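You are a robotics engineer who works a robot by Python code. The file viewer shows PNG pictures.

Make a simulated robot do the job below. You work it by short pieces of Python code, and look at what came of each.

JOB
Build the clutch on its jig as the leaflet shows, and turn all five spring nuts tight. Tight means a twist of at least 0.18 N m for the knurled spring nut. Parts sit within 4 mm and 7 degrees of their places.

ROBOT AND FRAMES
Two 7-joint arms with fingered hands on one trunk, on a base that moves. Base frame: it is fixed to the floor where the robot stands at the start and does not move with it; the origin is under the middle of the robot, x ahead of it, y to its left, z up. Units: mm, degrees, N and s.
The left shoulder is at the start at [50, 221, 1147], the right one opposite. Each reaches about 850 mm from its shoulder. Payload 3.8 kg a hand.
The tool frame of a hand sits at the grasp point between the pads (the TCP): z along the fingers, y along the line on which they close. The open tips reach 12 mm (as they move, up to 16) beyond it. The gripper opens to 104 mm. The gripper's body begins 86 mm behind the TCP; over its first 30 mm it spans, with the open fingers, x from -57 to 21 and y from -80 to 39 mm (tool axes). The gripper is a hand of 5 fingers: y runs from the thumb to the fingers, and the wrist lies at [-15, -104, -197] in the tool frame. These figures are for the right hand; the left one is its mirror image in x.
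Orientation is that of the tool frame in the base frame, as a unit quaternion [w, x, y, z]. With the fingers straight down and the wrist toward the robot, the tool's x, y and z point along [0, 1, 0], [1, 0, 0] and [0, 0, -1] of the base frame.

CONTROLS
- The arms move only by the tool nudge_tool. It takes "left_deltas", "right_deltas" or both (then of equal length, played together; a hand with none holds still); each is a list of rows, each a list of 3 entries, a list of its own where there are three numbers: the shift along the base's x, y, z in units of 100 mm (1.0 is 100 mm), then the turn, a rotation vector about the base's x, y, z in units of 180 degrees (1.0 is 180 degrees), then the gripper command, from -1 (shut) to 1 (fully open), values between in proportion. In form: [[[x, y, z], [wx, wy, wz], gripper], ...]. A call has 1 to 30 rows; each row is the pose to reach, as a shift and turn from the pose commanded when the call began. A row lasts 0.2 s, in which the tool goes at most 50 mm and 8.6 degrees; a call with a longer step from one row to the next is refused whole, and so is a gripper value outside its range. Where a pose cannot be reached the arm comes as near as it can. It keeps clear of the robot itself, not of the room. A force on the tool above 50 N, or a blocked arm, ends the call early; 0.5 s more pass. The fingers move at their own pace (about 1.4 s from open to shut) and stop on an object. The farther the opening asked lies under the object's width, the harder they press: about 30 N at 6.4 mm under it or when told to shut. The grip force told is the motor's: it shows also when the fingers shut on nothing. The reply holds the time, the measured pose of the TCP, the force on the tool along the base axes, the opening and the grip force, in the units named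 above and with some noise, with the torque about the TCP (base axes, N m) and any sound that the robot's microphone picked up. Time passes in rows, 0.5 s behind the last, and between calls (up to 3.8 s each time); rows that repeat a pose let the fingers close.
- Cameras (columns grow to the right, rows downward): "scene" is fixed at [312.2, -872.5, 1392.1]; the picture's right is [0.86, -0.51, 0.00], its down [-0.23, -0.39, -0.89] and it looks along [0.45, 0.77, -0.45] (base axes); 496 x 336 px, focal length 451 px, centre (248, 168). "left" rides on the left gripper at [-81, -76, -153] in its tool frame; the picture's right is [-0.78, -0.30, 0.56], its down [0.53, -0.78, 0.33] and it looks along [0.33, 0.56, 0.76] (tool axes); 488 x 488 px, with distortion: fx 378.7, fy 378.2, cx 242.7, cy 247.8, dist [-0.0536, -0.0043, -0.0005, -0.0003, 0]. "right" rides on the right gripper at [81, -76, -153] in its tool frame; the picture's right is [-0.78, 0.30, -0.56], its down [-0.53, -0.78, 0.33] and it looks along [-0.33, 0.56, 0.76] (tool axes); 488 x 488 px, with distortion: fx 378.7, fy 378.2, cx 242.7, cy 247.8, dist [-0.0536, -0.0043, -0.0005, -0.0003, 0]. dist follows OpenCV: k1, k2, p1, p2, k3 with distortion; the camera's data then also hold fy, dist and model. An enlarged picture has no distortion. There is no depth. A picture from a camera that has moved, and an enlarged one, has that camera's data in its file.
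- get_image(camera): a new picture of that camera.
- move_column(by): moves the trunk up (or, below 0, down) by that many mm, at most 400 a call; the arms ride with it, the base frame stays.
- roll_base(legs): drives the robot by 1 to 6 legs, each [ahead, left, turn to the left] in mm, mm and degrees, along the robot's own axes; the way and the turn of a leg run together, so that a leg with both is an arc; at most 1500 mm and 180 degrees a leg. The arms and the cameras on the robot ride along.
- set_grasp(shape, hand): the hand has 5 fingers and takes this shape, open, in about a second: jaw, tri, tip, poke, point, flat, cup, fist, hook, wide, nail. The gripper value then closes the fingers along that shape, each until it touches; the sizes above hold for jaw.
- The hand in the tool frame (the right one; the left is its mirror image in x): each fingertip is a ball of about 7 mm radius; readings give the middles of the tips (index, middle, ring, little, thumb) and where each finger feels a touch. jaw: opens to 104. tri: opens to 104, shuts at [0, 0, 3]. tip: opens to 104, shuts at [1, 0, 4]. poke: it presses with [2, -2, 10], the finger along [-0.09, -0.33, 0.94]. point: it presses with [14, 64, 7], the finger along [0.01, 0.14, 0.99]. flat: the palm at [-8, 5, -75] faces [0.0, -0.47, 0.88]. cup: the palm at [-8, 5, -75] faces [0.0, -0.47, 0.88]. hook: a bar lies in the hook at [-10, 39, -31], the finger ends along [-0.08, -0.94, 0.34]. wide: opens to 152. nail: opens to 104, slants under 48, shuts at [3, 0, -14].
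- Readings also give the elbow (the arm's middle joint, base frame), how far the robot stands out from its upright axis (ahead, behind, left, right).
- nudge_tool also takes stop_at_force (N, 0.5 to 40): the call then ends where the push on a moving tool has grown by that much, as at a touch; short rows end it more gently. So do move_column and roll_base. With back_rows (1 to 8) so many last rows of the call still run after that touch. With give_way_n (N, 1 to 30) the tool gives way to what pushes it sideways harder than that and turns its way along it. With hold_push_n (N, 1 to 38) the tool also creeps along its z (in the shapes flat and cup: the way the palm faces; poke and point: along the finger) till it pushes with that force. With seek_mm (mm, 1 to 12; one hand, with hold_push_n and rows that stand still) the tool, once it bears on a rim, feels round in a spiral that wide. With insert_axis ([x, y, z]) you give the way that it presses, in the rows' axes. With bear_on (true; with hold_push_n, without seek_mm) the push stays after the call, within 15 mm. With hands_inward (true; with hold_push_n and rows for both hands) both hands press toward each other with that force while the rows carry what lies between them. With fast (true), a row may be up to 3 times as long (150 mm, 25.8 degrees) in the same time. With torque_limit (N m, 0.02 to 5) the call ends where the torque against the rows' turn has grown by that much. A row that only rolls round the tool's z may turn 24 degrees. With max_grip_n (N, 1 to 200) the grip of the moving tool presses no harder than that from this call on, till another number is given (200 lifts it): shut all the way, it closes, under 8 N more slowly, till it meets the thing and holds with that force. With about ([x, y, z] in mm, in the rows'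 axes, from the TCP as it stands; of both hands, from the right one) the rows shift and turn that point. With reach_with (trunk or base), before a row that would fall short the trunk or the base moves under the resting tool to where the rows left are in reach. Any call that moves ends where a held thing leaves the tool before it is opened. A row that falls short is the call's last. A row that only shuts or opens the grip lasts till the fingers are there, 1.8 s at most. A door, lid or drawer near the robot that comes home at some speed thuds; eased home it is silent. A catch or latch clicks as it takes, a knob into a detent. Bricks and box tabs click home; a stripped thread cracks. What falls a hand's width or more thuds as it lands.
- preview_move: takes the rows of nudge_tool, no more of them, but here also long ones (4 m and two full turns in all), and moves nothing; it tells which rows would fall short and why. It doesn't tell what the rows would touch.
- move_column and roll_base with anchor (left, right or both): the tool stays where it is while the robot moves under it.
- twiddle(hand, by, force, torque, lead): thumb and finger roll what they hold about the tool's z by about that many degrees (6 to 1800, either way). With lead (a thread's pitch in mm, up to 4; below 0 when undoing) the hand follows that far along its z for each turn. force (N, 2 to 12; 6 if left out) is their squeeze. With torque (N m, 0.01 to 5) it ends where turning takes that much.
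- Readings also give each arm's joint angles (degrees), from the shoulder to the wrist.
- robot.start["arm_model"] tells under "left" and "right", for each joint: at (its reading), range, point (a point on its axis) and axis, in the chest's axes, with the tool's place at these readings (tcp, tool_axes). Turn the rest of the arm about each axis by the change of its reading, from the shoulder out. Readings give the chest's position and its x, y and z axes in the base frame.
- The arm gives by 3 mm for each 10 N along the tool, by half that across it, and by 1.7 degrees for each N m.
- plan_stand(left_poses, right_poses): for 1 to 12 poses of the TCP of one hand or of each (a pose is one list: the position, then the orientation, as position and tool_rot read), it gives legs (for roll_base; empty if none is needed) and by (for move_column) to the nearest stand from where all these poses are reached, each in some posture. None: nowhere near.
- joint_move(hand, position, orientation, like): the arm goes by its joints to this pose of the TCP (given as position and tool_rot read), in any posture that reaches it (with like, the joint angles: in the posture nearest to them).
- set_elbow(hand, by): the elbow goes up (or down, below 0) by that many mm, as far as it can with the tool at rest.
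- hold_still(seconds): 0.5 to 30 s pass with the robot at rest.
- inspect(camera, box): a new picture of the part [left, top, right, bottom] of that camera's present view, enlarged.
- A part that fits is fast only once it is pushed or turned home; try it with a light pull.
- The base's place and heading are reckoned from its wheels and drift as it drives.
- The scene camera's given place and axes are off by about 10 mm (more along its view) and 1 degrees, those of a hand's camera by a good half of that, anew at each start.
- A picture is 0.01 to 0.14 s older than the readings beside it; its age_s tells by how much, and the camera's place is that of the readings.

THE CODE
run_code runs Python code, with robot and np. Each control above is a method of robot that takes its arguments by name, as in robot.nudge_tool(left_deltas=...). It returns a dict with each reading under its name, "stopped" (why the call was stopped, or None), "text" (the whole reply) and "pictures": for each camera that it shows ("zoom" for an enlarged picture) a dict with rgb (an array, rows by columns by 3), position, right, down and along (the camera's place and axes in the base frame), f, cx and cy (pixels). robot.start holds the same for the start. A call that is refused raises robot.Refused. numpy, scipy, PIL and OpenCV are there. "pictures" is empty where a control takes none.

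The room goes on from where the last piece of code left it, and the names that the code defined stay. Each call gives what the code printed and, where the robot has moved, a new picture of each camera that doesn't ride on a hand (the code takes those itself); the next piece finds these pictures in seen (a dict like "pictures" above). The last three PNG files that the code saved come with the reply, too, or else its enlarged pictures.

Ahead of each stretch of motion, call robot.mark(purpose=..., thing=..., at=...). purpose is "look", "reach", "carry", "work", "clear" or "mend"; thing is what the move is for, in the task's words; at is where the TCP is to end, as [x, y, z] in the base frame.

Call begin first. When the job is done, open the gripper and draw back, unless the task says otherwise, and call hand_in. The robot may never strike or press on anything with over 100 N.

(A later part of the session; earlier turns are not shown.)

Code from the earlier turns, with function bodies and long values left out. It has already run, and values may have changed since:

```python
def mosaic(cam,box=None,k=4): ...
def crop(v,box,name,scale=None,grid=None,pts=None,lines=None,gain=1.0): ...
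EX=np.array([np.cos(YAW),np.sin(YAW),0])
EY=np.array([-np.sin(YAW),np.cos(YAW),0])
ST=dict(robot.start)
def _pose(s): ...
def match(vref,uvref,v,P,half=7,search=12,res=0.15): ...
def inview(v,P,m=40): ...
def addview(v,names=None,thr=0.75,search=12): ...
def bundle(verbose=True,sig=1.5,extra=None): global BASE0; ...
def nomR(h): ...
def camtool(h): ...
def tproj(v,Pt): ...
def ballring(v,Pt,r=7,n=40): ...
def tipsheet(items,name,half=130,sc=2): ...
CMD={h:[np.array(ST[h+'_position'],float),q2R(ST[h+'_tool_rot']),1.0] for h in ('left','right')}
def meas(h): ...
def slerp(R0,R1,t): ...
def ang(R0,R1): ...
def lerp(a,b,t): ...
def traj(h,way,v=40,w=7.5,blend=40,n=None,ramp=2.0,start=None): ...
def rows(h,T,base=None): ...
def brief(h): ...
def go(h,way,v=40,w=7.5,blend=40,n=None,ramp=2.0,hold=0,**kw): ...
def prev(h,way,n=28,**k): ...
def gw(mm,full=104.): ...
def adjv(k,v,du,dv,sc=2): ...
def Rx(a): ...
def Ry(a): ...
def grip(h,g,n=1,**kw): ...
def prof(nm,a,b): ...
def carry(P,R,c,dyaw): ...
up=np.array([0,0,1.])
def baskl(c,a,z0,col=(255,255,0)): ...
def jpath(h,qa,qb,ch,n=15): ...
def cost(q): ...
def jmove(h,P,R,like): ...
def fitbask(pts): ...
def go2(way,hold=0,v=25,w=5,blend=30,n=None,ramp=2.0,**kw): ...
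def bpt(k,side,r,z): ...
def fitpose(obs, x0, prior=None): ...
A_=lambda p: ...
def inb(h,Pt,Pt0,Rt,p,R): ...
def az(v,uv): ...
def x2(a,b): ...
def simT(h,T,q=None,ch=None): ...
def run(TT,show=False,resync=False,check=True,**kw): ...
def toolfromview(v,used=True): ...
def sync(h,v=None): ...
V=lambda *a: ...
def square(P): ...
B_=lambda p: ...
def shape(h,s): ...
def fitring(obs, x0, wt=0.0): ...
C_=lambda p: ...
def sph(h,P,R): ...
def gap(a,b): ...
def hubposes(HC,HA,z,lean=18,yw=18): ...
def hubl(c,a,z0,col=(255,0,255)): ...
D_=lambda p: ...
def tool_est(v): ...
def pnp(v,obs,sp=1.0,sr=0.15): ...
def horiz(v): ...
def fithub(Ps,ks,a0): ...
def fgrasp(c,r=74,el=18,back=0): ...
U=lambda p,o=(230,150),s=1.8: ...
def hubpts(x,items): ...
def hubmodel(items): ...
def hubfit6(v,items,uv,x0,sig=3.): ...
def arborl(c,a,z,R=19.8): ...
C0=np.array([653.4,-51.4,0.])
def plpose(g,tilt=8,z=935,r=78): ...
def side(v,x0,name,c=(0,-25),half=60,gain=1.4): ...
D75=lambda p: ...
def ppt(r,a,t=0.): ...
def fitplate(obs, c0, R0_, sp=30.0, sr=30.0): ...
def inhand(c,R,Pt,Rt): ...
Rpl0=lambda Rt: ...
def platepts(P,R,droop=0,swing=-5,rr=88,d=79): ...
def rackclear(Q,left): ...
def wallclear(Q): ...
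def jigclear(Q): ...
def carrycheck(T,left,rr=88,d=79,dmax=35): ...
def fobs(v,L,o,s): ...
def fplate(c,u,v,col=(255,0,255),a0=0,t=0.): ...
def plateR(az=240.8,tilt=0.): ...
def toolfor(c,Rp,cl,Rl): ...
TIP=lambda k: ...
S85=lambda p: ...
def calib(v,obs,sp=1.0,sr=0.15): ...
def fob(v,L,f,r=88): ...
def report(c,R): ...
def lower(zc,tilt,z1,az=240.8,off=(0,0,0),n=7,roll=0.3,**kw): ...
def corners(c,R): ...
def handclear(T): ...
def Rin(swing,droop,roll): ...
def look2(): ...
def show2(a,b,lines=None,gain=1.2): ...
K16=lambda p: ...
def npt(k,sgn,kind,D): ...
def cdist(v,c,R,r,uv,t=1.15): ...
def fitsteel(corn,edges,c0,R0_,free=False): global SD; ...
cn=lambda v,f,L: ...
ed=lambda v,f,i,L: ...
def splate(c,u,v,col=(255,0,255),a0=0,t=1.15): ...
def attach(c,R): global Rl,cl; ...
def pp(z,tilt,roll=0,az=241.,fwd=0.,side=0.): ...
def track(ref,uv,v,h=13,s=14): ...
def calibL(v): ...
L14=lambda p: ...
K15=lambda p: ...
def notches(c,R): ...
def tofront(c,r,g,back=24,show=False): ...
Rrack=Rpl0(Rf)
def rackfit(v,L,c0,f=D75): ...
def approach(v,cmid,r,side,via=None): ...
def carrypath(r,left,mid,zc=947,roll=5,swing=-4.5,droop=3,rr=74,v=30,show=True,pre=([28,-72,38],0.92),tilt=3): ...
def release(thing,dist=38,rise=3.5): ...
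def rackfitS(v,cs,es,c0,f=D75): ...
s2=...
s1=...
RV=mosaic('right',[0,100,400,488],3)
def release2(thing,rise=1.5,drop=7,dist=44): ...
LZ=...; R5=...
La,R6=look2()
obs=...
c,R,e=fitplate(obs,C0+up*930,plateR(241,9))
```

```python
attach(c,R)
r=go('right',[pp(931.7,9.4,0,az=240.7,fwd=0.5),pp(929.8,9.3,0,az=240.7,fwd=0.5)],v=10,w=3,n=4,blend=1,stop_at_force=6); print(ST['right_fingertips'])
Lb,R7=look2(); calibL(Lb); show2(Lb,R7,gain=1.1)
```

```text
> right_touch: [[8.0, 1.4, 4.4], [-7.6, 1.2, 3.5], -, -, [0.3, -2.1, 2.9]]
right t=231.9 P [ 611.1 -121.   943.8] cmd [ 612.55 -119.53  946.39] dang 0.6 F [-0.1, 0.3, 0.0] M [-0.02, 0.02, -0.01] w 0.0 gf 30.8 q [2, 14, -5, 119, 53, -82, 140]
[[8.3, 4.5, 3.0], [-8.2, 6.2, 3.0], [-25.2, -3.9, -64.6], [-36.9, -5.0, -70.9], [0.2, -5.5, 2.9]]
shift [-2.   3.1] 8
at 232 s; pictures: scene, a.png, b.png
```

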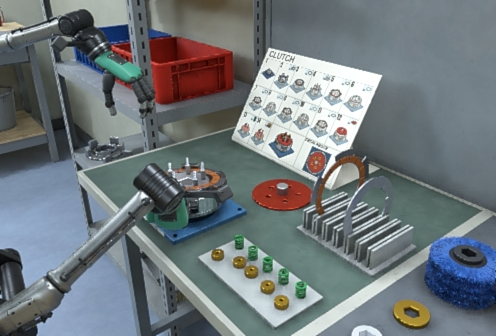

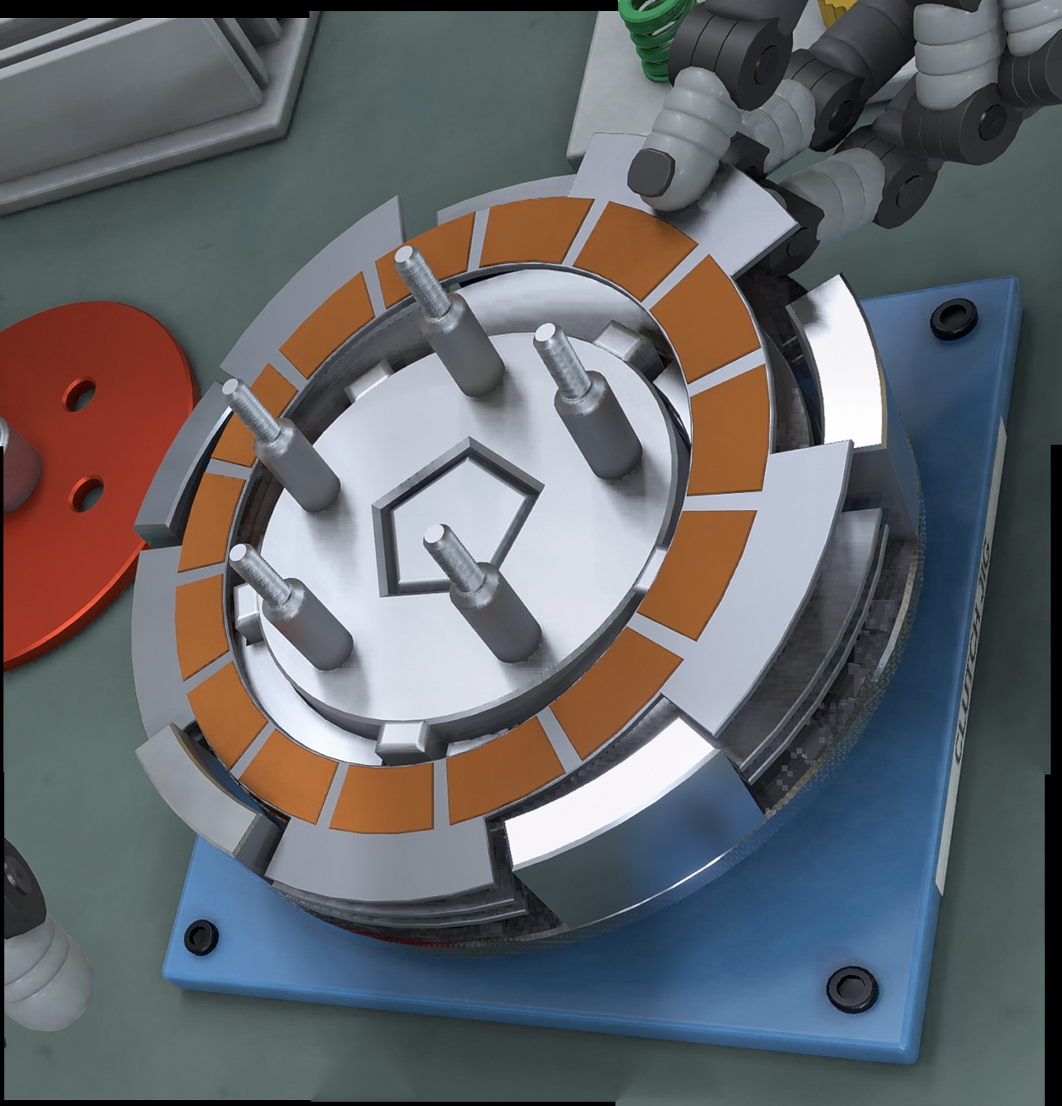

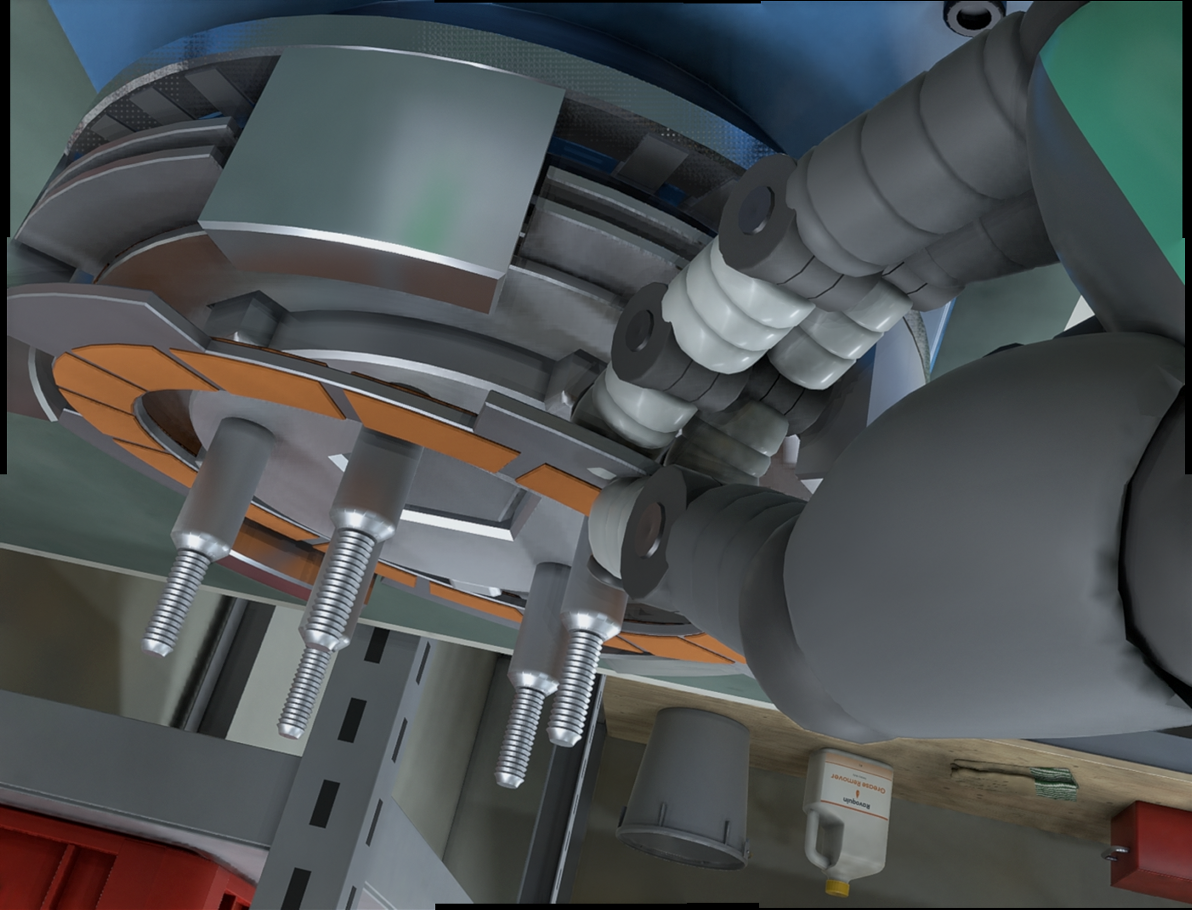

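```python
calib(R7,[(TIP(k),S85(p)) for k,p in [(4,(156,652)),(0,(290,734)),(2,(563,742)),(1,(508,784))]])
obs=fob(Lb,[(0,1,(595,133)),(0,-1,(797,223)),(4,1,(850,439)),(4,-1,(714,734)),(3,1,(492,884)),(3,-1,(265,878)),(2,-1,(140,551)),(1,1,(220,369)),(1,-1,(398,195))],S85)+fob(R7,[(0,1,(486,401)),(1,-1,(147,301))],S85)
c,R,e=fitplate(obs,C0+up*930,plateR(241,9)); print(e.round(1)); report(c,R); corners(c,R); print(tool_est(R7)[0],CMD['right'][0])
```

```text
cam [ 0.45 -1.95 -2.11 -0.08 -0.04  0.05] [0.14 0.14 0.09 0.08]
[0.5 0.3 0.1 0.3 0.9 0.9 0.4 0.2 0.3 0.1 0.5]
centre-C0 [  0.43   1.27 928.77] az 240.18 tilt 9.6 roll 0.0
0  az 220.0 z 942.6 | az 260.1 z 942.7 | inner r 55.4 z 938.4
1  az 293.7 z 937.8 | az 332.5 z 928.4 | inner r 56.8 z 931.8
2  az 5.1 z 920.5 | az 43.9 z 914.7 | inner r 57.9 z 921.0
3  az 76.8 z 914.6 | az 115.5 z 920.4 | inner r 58.2 z 921.0
4  az 147.9 z 928.3 | az 186.5 z 937.7 | inner r 57.3 z 931.7
[ 613.47 -122.83  944.13] [ 612.55 -119.53  946.39]
at 232 s; pictures: none, as the robot has not moved
```

```python
r=release2('friction plate',rise=2.5,drop=0,dist=36)
Lc,R8=look2(); calibL(Lc); show2(Lc,R8,gain=1.1)
```

```text
right t=234.2 P [ 595.8 -151.6  945.7] cmd [ 595.1  -151.02  945.39] dang 0.5 F [0.3, -0.8, -0.1] M [-0.02, 0.01, 0.04] w 9.2 gf 0.1 q [-2, 16, 1, 122, 57, -83, 137]
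shift [-2.   2.7] 8
at 234 s; pictures: scene, a.png, b.png
```

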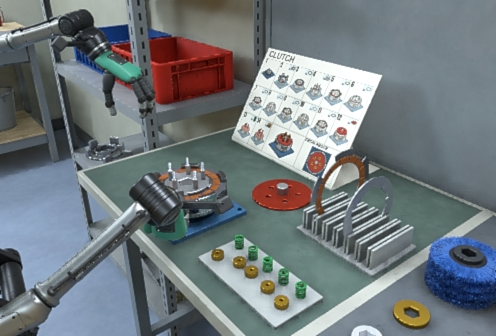

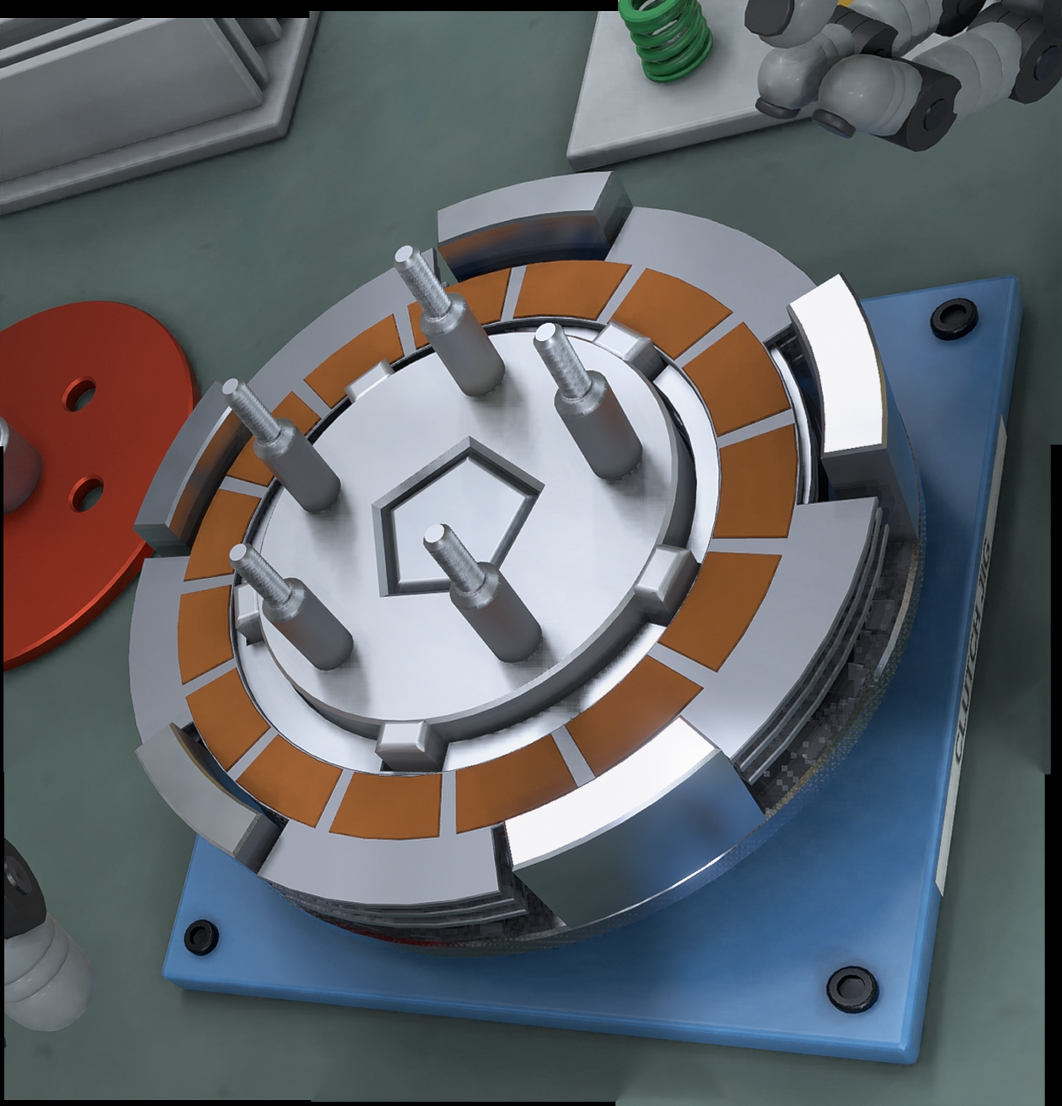

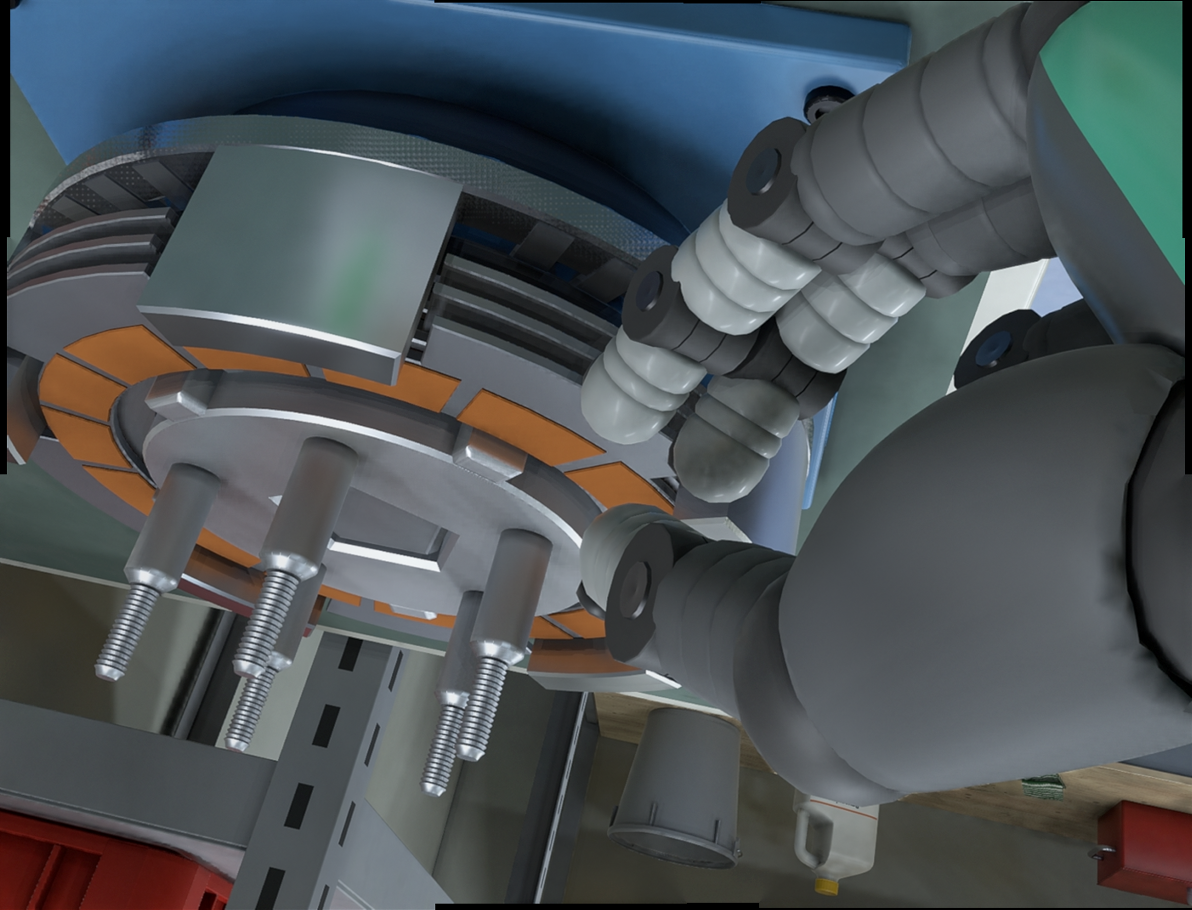

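```python
calib(R8,[(TIP(k),S85(p)) for k,p in [(4,(108,677)),(3,(246,673)),(0,(235,747)),(2,(469,756)),(1,(433,792))]])
obs=fob(Lc,[(0,1,(633,207)),(4,1,(877,496)),(4,-1,(733,757)),(3,1,(498,891)),(3,-1,(257,874)),(2,-1,(144,559)),(1,-1,(434,248))],S85)+fob(R8,[(0,1,(432,326))],S85)
c,R,e=fitplate(obs,C0+up*918,plateR(241,0)); print(e.round(1)); report(c,R)
ce=rackfitS(RV,[(0,1,'o',(585,541)),(1,1,'o',(296,471))],[(204,465),(300,420),(450,452),(560,494)],s2,f=A_)
inhand(ce,Rrack,*tool_est(RV))
ce1=rackfitS(RV,[(0,1,'o',(525,686)),(0,-1,'o',(588,717)),(1,1,'o',(219,597))],[(127,580),(300,570),(500,640),(738,800)],s1,f=A_)
crop(RV,[100,450,1000,1100],'a.png',1.3,gain=1.2,lines=splate(ce,up,-EX,t=-1.15)+splate(ce1,up,-EX,t=-1.15))
```

```text
cam [ 0.57  0.   -1.56  0.02  0.11  0.  ] [0.23 0.09 0.34 0.08 0.13]
[0.2 0.1 0.4 0.8 0.  0.3 0.2 0.2]
centre-C0 [  0.11   1.71 917.89] az 240.37 tilt -0.1 roll 0.3
d [-4.  -1.2  2.4  0.4 -0.8 -0.4] res 0.56 at the pinch [-4.3 -0.9  1.5]
centre in tool [-0.3 -0.4 63.1] swing 0.1 droop -0.1 roll -0.1 pinch in plate [59.8  0.5 -0.3]
d [-1.7  0.9  2.4  1.4 -0.3  1.1] res 0.65 at the pinch [-1.9 -0.7  1.9]
at 234 s; pictures: a.png
```

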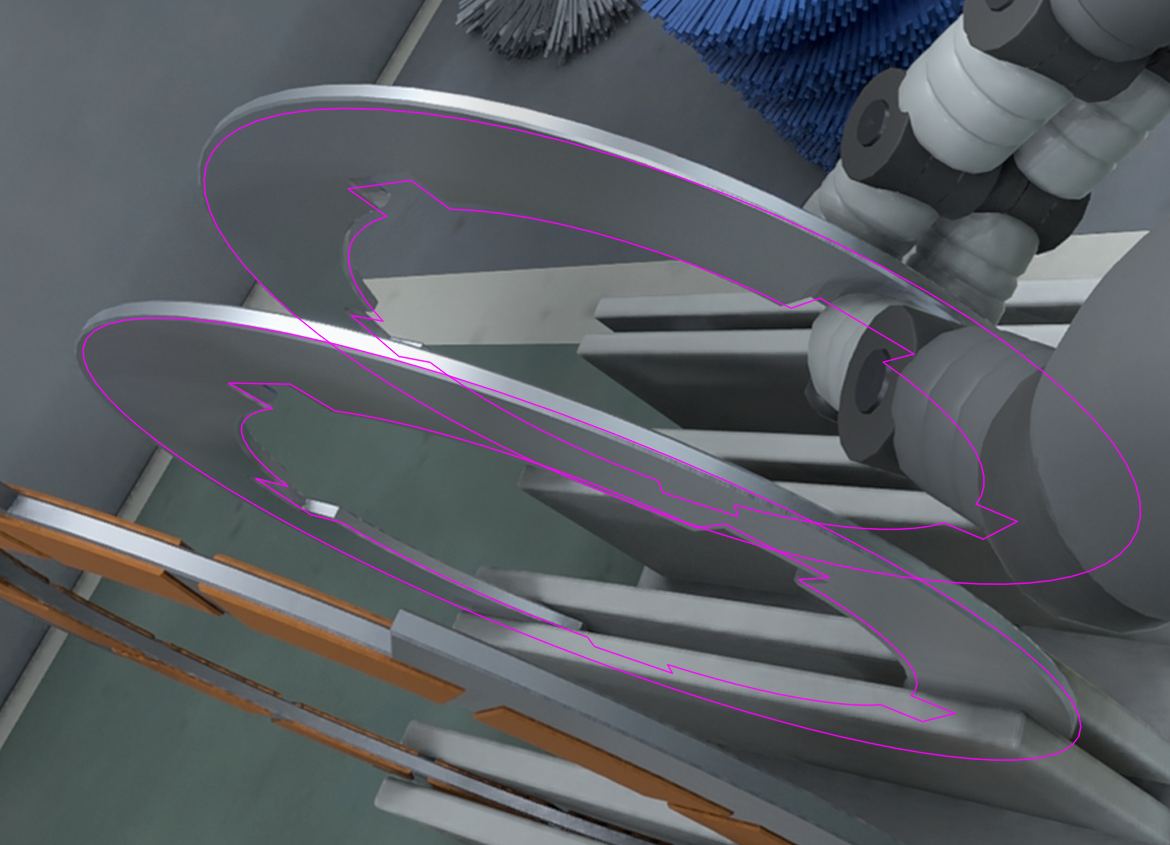

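```python
sync('right',R8); THING='steel plate'
T=tofront(s1-EX*1,68,gw(12),back=23)
robot.mark(purpose='reach',thing=THING,at=[float(a) for a in fgrasp(s1,68)[0]])
r=run({'right':T+[T[-1]]}); print(ST['right_fingertips'])
R9=mosaic('right',[40,120,380,460],4)
crop(R9,[0,550,1100,1300],'a.png',1.1,gain=1.3,lines=splate(s1,up,-EX,t=-1.15))
crop(R9,[0,550,1100,1300],'b.png',1.1,gain=1.3)
```

```text
sync right [[ 0.7  -0.58  0.31]
 [ 1.25 -2.06  0.49]]
15 (np.float64(0.0030977879101968314), np.float64(17.676517252371255), np.float64(10.314078084920435)) 907 jig 24
right t=237.9 P [ 811.4 -373.5  957.7] cmd [ 811.32 -372.74  958.29] dang 0.3 F [0.1, 0.2, 0.4] M [-0.02, 0.0, 0.01] w 12.1 gf 0.1 q [21, 27, -22, 91, -35, -57, 149]
[[9.8, 12.5, 4.1], [-8.8, 13.3, 3.3], [-25.1, -7.4, -55.1], [-36.0, -8.0, -61.4], [0.1, -14.2, 2.4]]
at 238 s; pictures: scene, a.png, b.png
```

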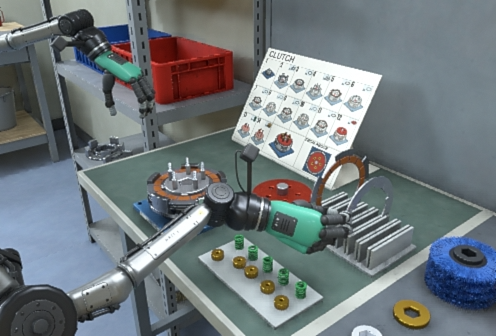

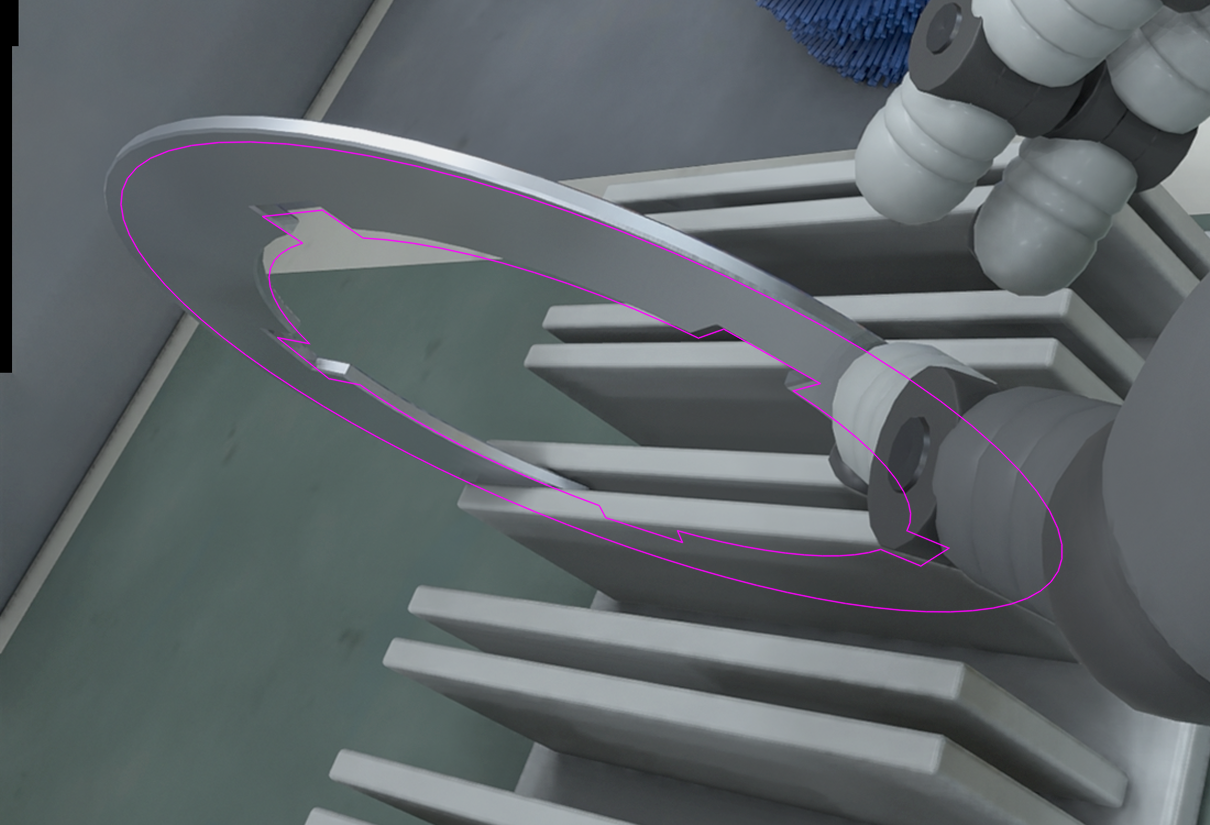

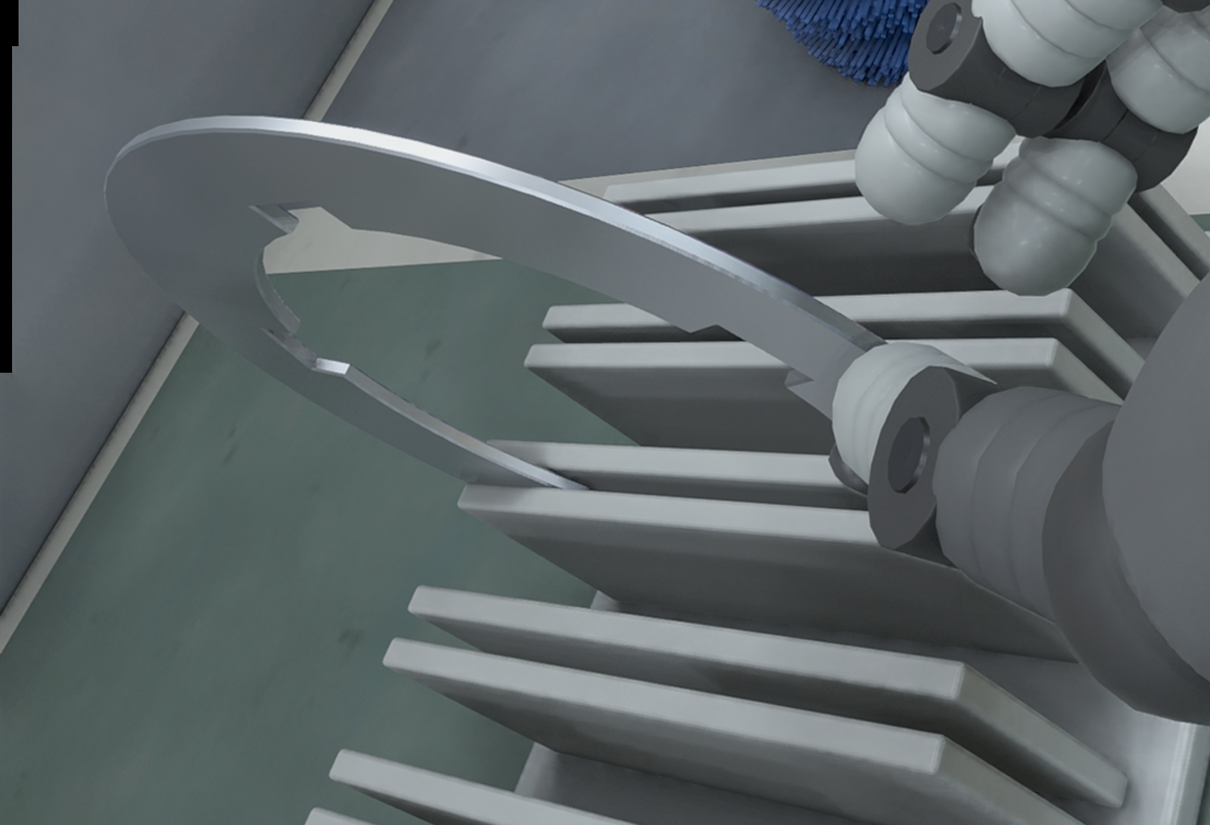

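```python
F11=lambda p:U(p,(0,550),1.1)
s1b=rackfitS(R9,[(0,1,'o',(717,325)),(0,1,'i',(692,331)),(0,-1,'o',(815,381)),(0,-1,'i',(787,388)),(1,1,'o',(250,206)),(1,-1,'o',(318,208)),(1,-1,'i',(350,228)),(1,1,'i',(290,234)),(2,-1,'o',(261,329)),(2,1,'o',(315,370))],[(105,190),(230,131),(450,175),(700,261),(850,340),(300,392),(420,457)],s1,f=F11)
def approach(v,cmid,r,side):
    Pt,Rt=tool_est(v); Pc,Rc,g=CMD['right']; print('view - cmd',(Pt-Pc).round(1),'ang',round(ang(Rt,Rc),2))
    G0,RG_=fgrasp(cmid,r); G=G0-(Pt-Pc); Rn=RG_@Rt.T@Rc
    y=RG_[:,1]; z=RG_[:,2]
    robot.mark(purpose='reach',thing=THING,at=[float(a) for a in G0])
    r_=go('right',[(G-y*side-z*19,Rn,None),(G-y*side,Rn,None)],n=5,blend=2,stop_at_force=4)
    if r_['stopped']: return None
    w=mosaic('right',[150,250,270,370],4); err=tool_est(w)[0]-(G0-y*side); print('error on arrival',err.round(1))
    G=G-err*0.7
    r_=run({'right':[(G,Rn,-1)]*3}); print(ST['right_fingertips'])
    return G,Rn
res=approach(R9,s1b,68,0.0)
Ra=mosaic('right',[0,100,400,488],3)
crop(Ra,[100,450,1000,1100],'a.png',1.3,gain=1.2,lines=splate(s1b,up,-EX,t=-1.15))
inhand(s1b,Rrack,*tool_est(Ra));
```

```text
d [-0.9  0.4  2.8 -0.1 -0.9 -0.1] res 0.89 at the pinch [-1.2  0.5  1.9]
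view - cmd [-0.9  0.5 -0.3] ang 0.44
right t=239.5 P [ 833.2 -370.8  955.8] cmd [ 833.66 -370.09  953.33] dang 0.5 F [0.1, 0.4, 0.0] M [-0.01, 0.02, 0.02] w 12.1 gf 0.1 q [26, 26, -25, 85, -37, -55, 151]
error on arrival [1.1 0.4 0.6]
  > right_mean force: [0.71, 0.88, -0.21]
  > right_touch: [[7.6, 1.5, 3.6], [-8.1, 1.4, 2.5], -, -, [0.0, -0.8, 1.6]]
right t=241.2 P [ 831.8 -371.6  953.2] cmd [ 832.86 -370.35  952.91] dang 0.5 F [0.1, -0.6, -0.2] M [-0.06, 0.0, 0.0] w 0.0 gf 29.9 q [26, 26, -24, 85, -37, -55, 151]
[[6.8, 6.0, 2.5], [-8.4, 5.5, 3.1], [-25.4, -7.0, -62.4], [-35.5, -6.9, -68.1], [-0.5, -4.9, 2.4]]
centre in tool [-2.2 -1.5 71.5] swing -0.1 droop -0.3 roll 0.2 pinch in plate [68.2  2.1 -1.1]
at 241 s; pictures: scene, a.png
```

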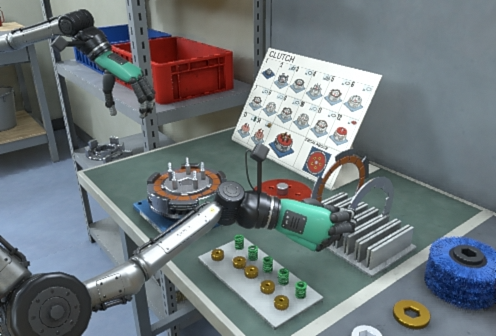

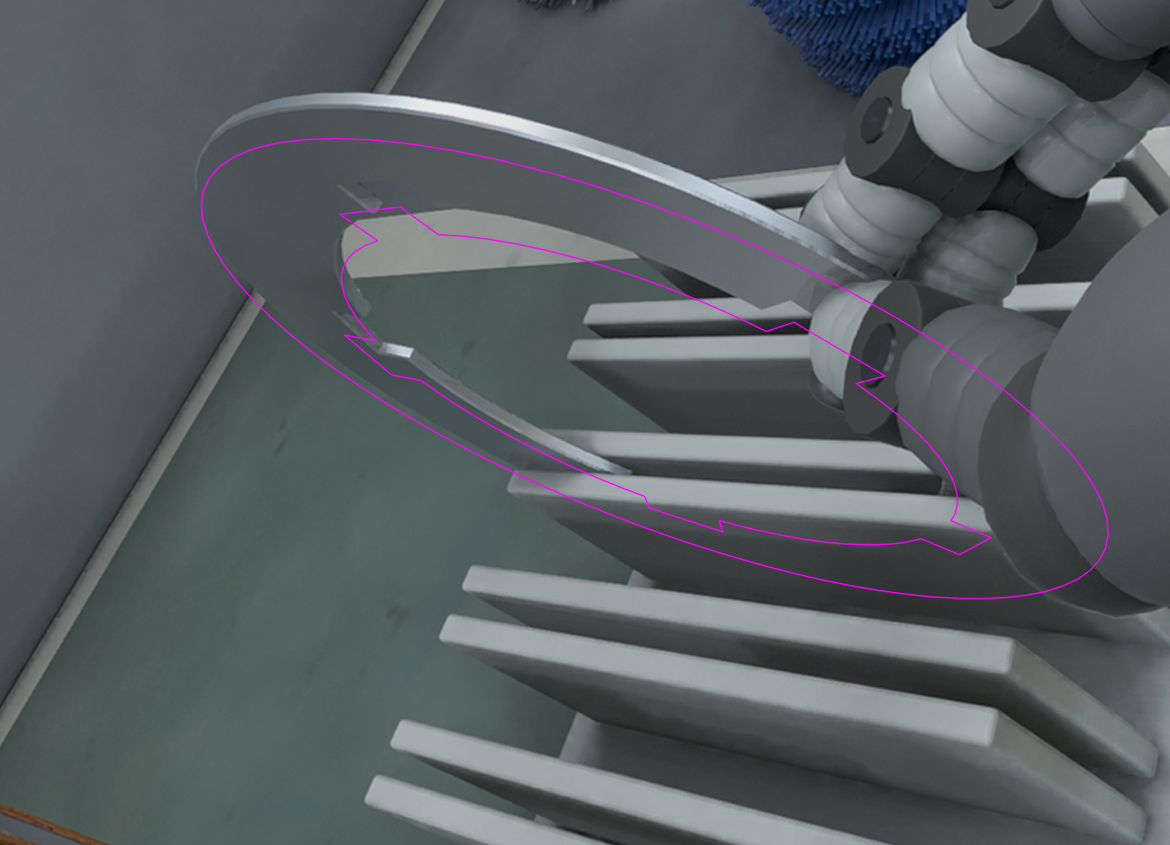

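```python
sync('right',Ra)
robot.mark(purpose='carry',thing=THING,at=[620.,-112.,948.])
P=CMD['right'][0].copy()
r=go('right',[(P+up*24-EX*6,None,None)],n=4,hold=1); print(ST['right_fingertips'])
Rb=mosaic('right',[0,100,400,488],3)
crop(Rb,[100,450,1000,1100],'a.png',1.3,gain=1.2,lines=splate(s1b+up*24-EX*6-EY*2,up,-EX,t=-1.15))
```

```text
sync right [[-1.06 -1.25  0.29]
 [ 0.72 -0.26  2.19]]
  > right_touch: [[7.2, 0.4, 3.0], [-8.3, 1.3, 2.5], -, -, [-0.3, -1.1, 2.1]]
right t=242.5 P [ 825.3 -373.2  977.4] cmd [ 826.74 -371.82  978.15] dang 0.3 F [0.0, 0.2, -1.2] M [-0.07, 0.12, -0.01] w 0.0 gf 29.4 q [25, 27, -23, 90, -34, -58, 147]
[[6.8, 6.0, 2.5], [-8.4, 5.5, 3.1], [-25.2, -5.7, -65.2], [-37.1, -6.1, -69.5], [-0.5, -4.9, 2.4]]
at 242 s; pictures: scene, a.png
```

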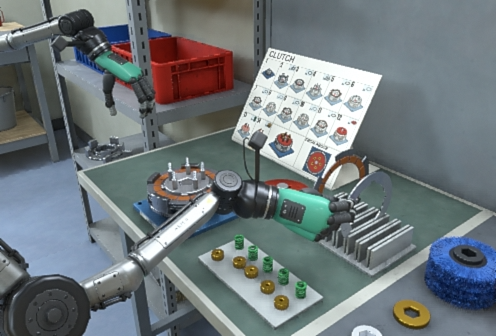

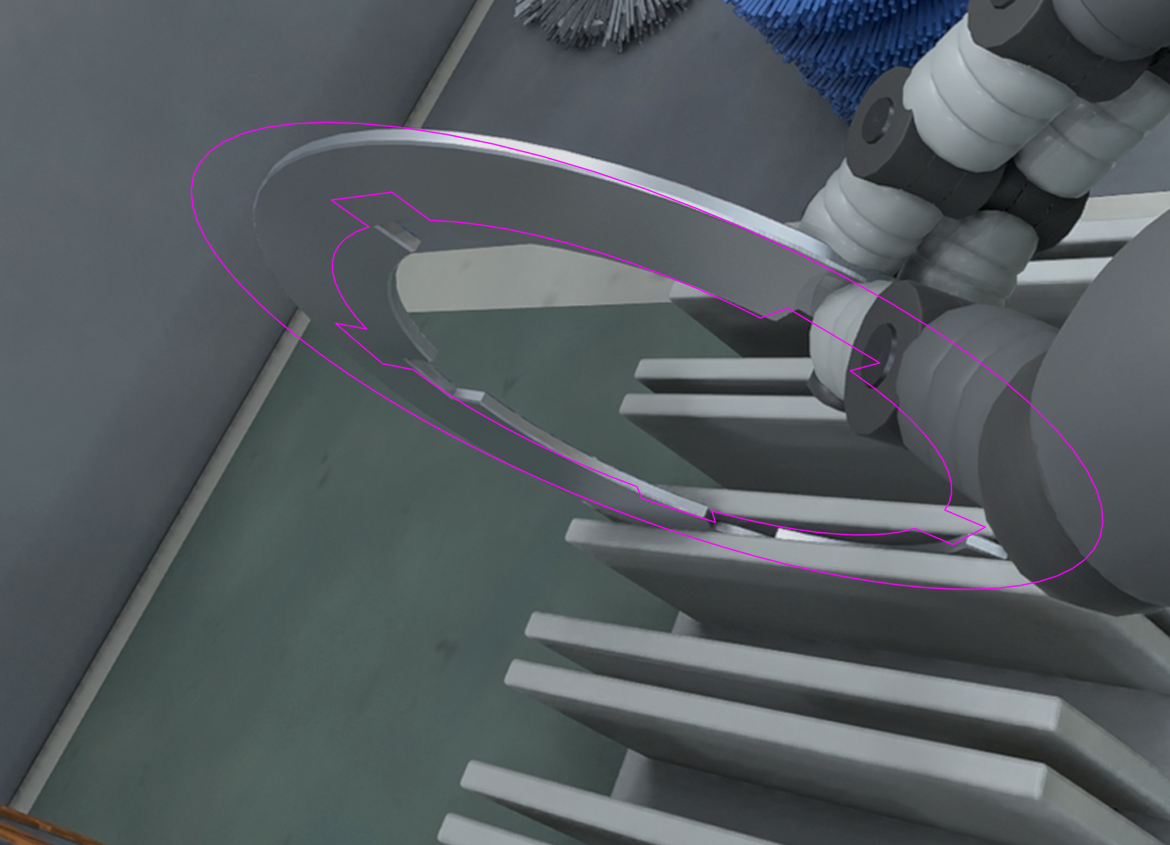

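```python
F13=lambda p:U(p,(100,450),1.3)
Pt,Rt=tool_est(Rb)
corn=cn(Rb,F13,[(0,1,'i',(775,321)),(1,1,'o',(374,226)),(1,1,'i',(412,251)),(2,-1,'o',(404,360)),(2,1,'o',(456,399)),(3,-1,'i',(706,520)),(3,1,'i',(775,540))])
edges=ed(Rb,F13,0,[(254,218),(420,146),(620,187),(800,257)])
c,R=fitsteel(corn,edges,Pt+Rt@[-12,0,70],Rt@Rin(-10,0,0)); inhand(c,R,Pt,Rt); print(c)
crop(Rb,[100,450,1000,1100],'a.png',1.3,gain=1.2,lines=splate(c,R[:,0],R[:,1]))
```

```text
res [0.3 0.2 0.3 0.3 0.5 0.3 0.6] [ 0.1 -0.1 -0.2 -0.3]
centre in tool [-9.1  0.  71.6] swing -6.7 droop -0.6 roll 1.7 pinch in plate [68.9  1.1  0.8]
[ 892.96 -365.16  945.87]
at 242 s; pictures: a.png
```

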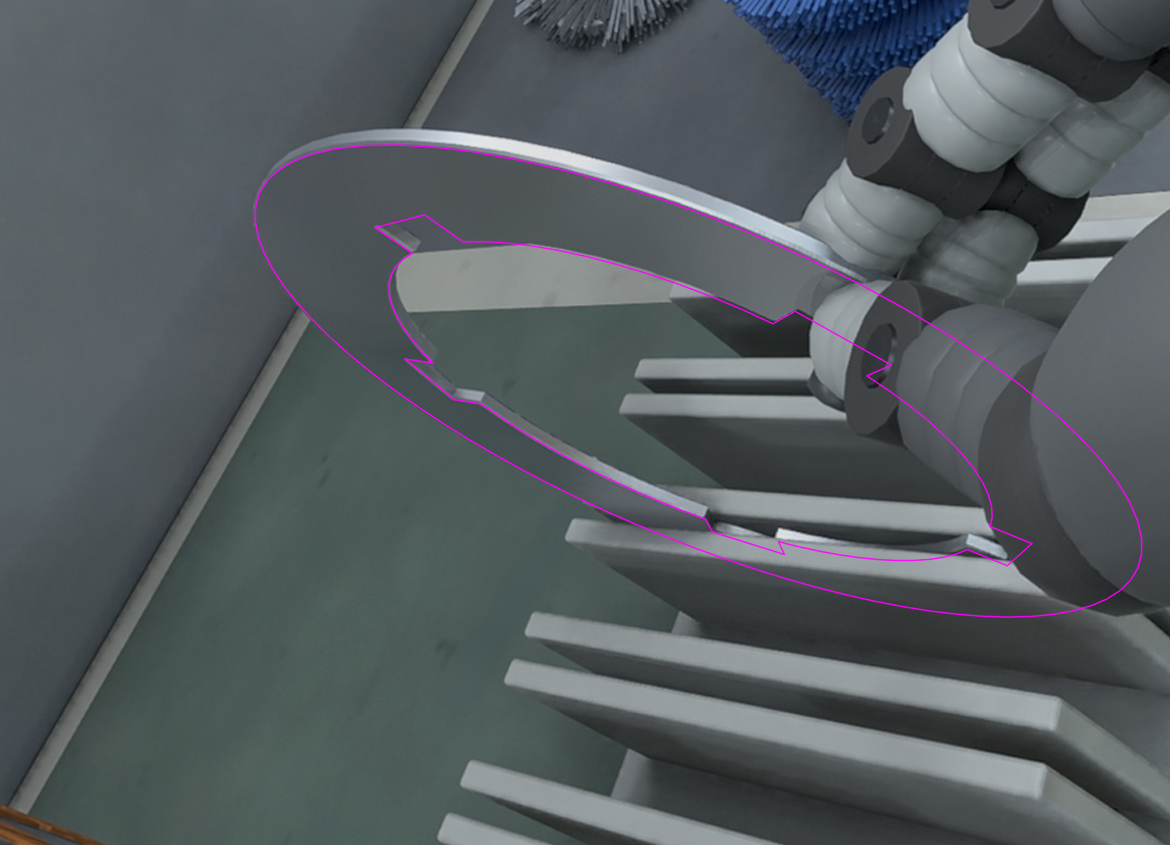

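```python
T,out,s=carrypath(68.5,['F2'],[(up*42-EX*20,0),(up*82-EX*146,0.03)],zc=958,roll=2,swing=-7,droop=11,rr=74,show=False,tilt=8)
if out[:,3].min()>12 and out[:-4,5].min()>12 and s[1]>3:
    r=run({'right':T+[T[-1]]}); print(ST['right_fingertips'])
    Ld,Rc_=look2(); calibL(Ld); show2(Ld,Rc_,gain=1.05)
```

```text
23 (np.float64(0.004548381033880363), np.float64(8.917506800697282), np.float64(7.178610619736574)) rack 31.0 jig 30.0
  > right_touch: [[8.6, 1.3, 4.3], [-10.4, 1.7, 5.3], -, -, [-1.0, -1.4, 2.0]]
right t=247.3 P [ 618.9 -110.7  966.3] cmd [ 618.31 -113.29  968.16] dang 0.3 F [0.4, -0.3, -2.0] M [-0.09, 0.05, -0.01] w 0.0 gf 29.8 q [-4, 12, -7, 125, 46, -69, 140]
[[7.9, 4.7, 2.4], [-9.8, 5.2, 2.5], [-24.9, -3.9, -65.9], [-37.1, -6.1, -69.5], [-0.5, -4.9, 2.4]]
shift [-2.4  2.4] 8
at 247 s; pictures: scene, a.png, b.png
```

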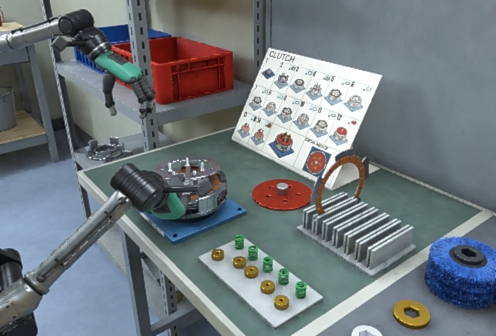

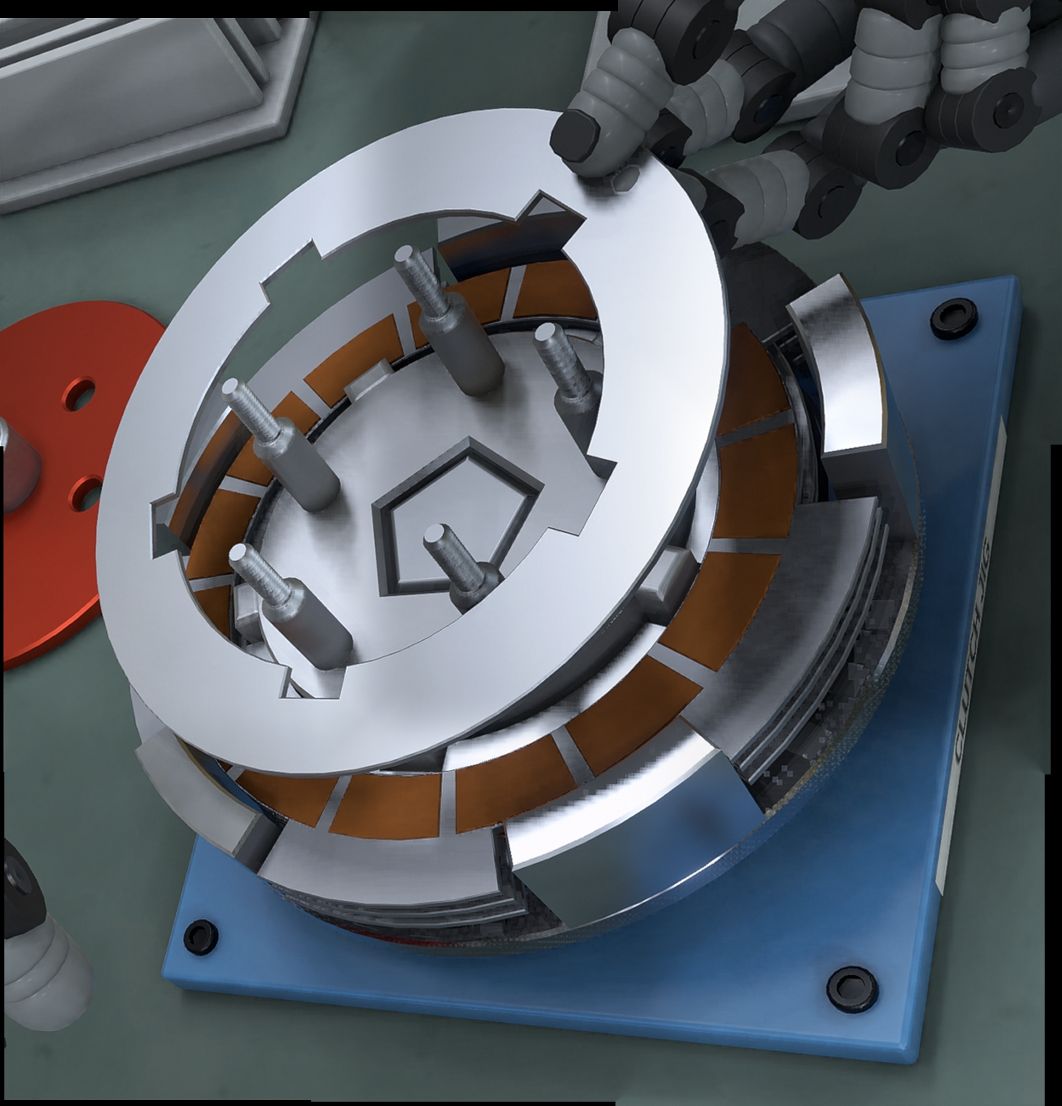

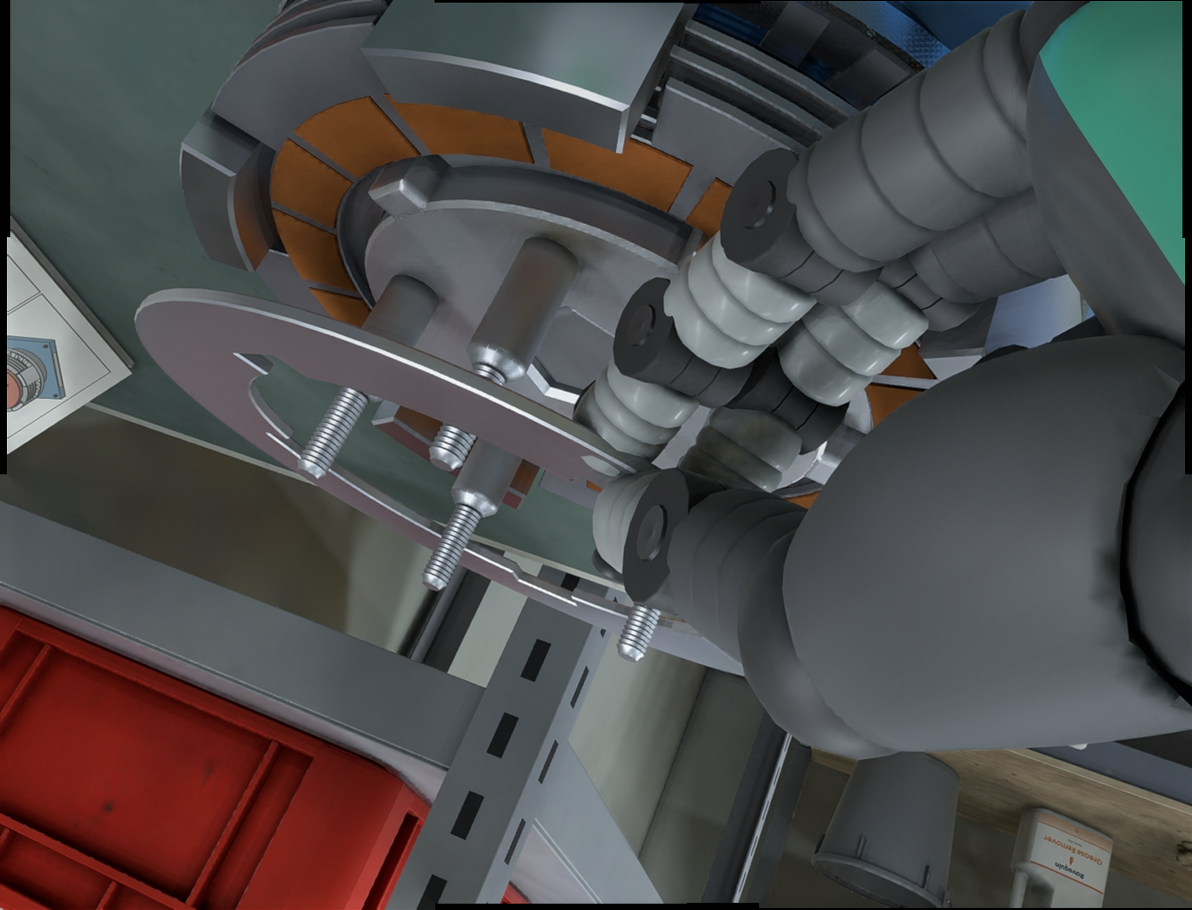

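```python
calib(Rc_,[(TIP(k),S85(p)) for k,p in [(4,(312,472)),(3,(444,465)),(0,(433,585)),(1,(629,656))]])
corn=cn(Ld,S85,[(1,-1,'o',(312,239)),(1,1,'o',(260,285)),(1,-1,'i',(322,257)),(2,-1,'o',(150,503)),(2,1,'o',(152,558)),(2,-1,'i',(175,491)),(3,-1,'o',(279,698)),(3,1,'o',(340,699)),(3,1,'i',(346,667)),(3,-1,'i',(284,666)),(4,-1,'o',(579,535)),(4,1,'o',(617,461)),(4,-1,'i',(548,528)),(0,1,'i',(516,217)),(0,1,'o',(540,190)),(0,-1,'o',(586,218)),(0,-1,'i',(562,248))])
corn+=cn(Rc_,S85,[(1,1,'o',(233,354)),(2,1,'o',(267,433)),(3,-1,'o',(517,578)),(3,1,'o',(577,604))])
edges=ed(Rc_,S85,0,[(135,322),(250,310),(450,382),(600,456)])+ed(Ld,S85,0,[(520,109),(96,550),(300,773),(726,320)])
c,R=fitsteel(corn,edges,C0+up*958,plateR(241,8)); report(c,R); inhand(c,R,*tool_est(Rc_)); notches(c,R); print(tool_est(Rc_)[0],CMD['right'][0])
```

```text
cam [ 0.09 -2.53 -0.25 -0.02 -0.08  0.09] [0.28 0.27 0.14 0.08]
res [ 0.6  1.   0.2  0.3  0.5  0.5  0.4  0.7  0.4  0.1  0.3  0.3  0.2  0.1  0.4  0.3  0.2  2.  10.9  1.7  1.2] [ 2.  -0.2 -0.3 -0.3 -0.7 -0.3 -0.3  0.1]
centre-C0 [  3.23   0.76 957.6 ] az 236.90 tilt 7.4 roll 1.8
centre in tool [-7.7 14.  71.4] swing -3.4 droop 10.4 roll 1.6 pinch in plate [69.9  3.6  1.5]
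241  rad 54.3 tan -9.0 z 963.6 | rad 55.3 tan 5.8 z 964.1 |  next arc r 50.4 z 962.7
313  rad 58.4 tan -8.4 z 961.3 | rad 59.5 tan 6.4 z 959.6 |  next arc r 54.0 z 956.0
25  rad 59.8 tan -12.4 z 952.3 | rad 60.8 tan 2.4 z 950.8 |  next arc r 53.0 z 949.9
97  rad 56.6 tan -14.4 z 949.1 | rad 57.7 tan 0.4 z 949.8 |  next arc r 49.5 z 952.9
169  rad 53.8 tan -12.6 z 956.0 | rad 54.9 tan 2.1 z 958.0 |  next arc r 47.7 z 960.8
[ 619.93 -113.11  967.94] [ 618.31 -113.29  968.16]
at 247 s; pictures: none, as the robot has not moved
```

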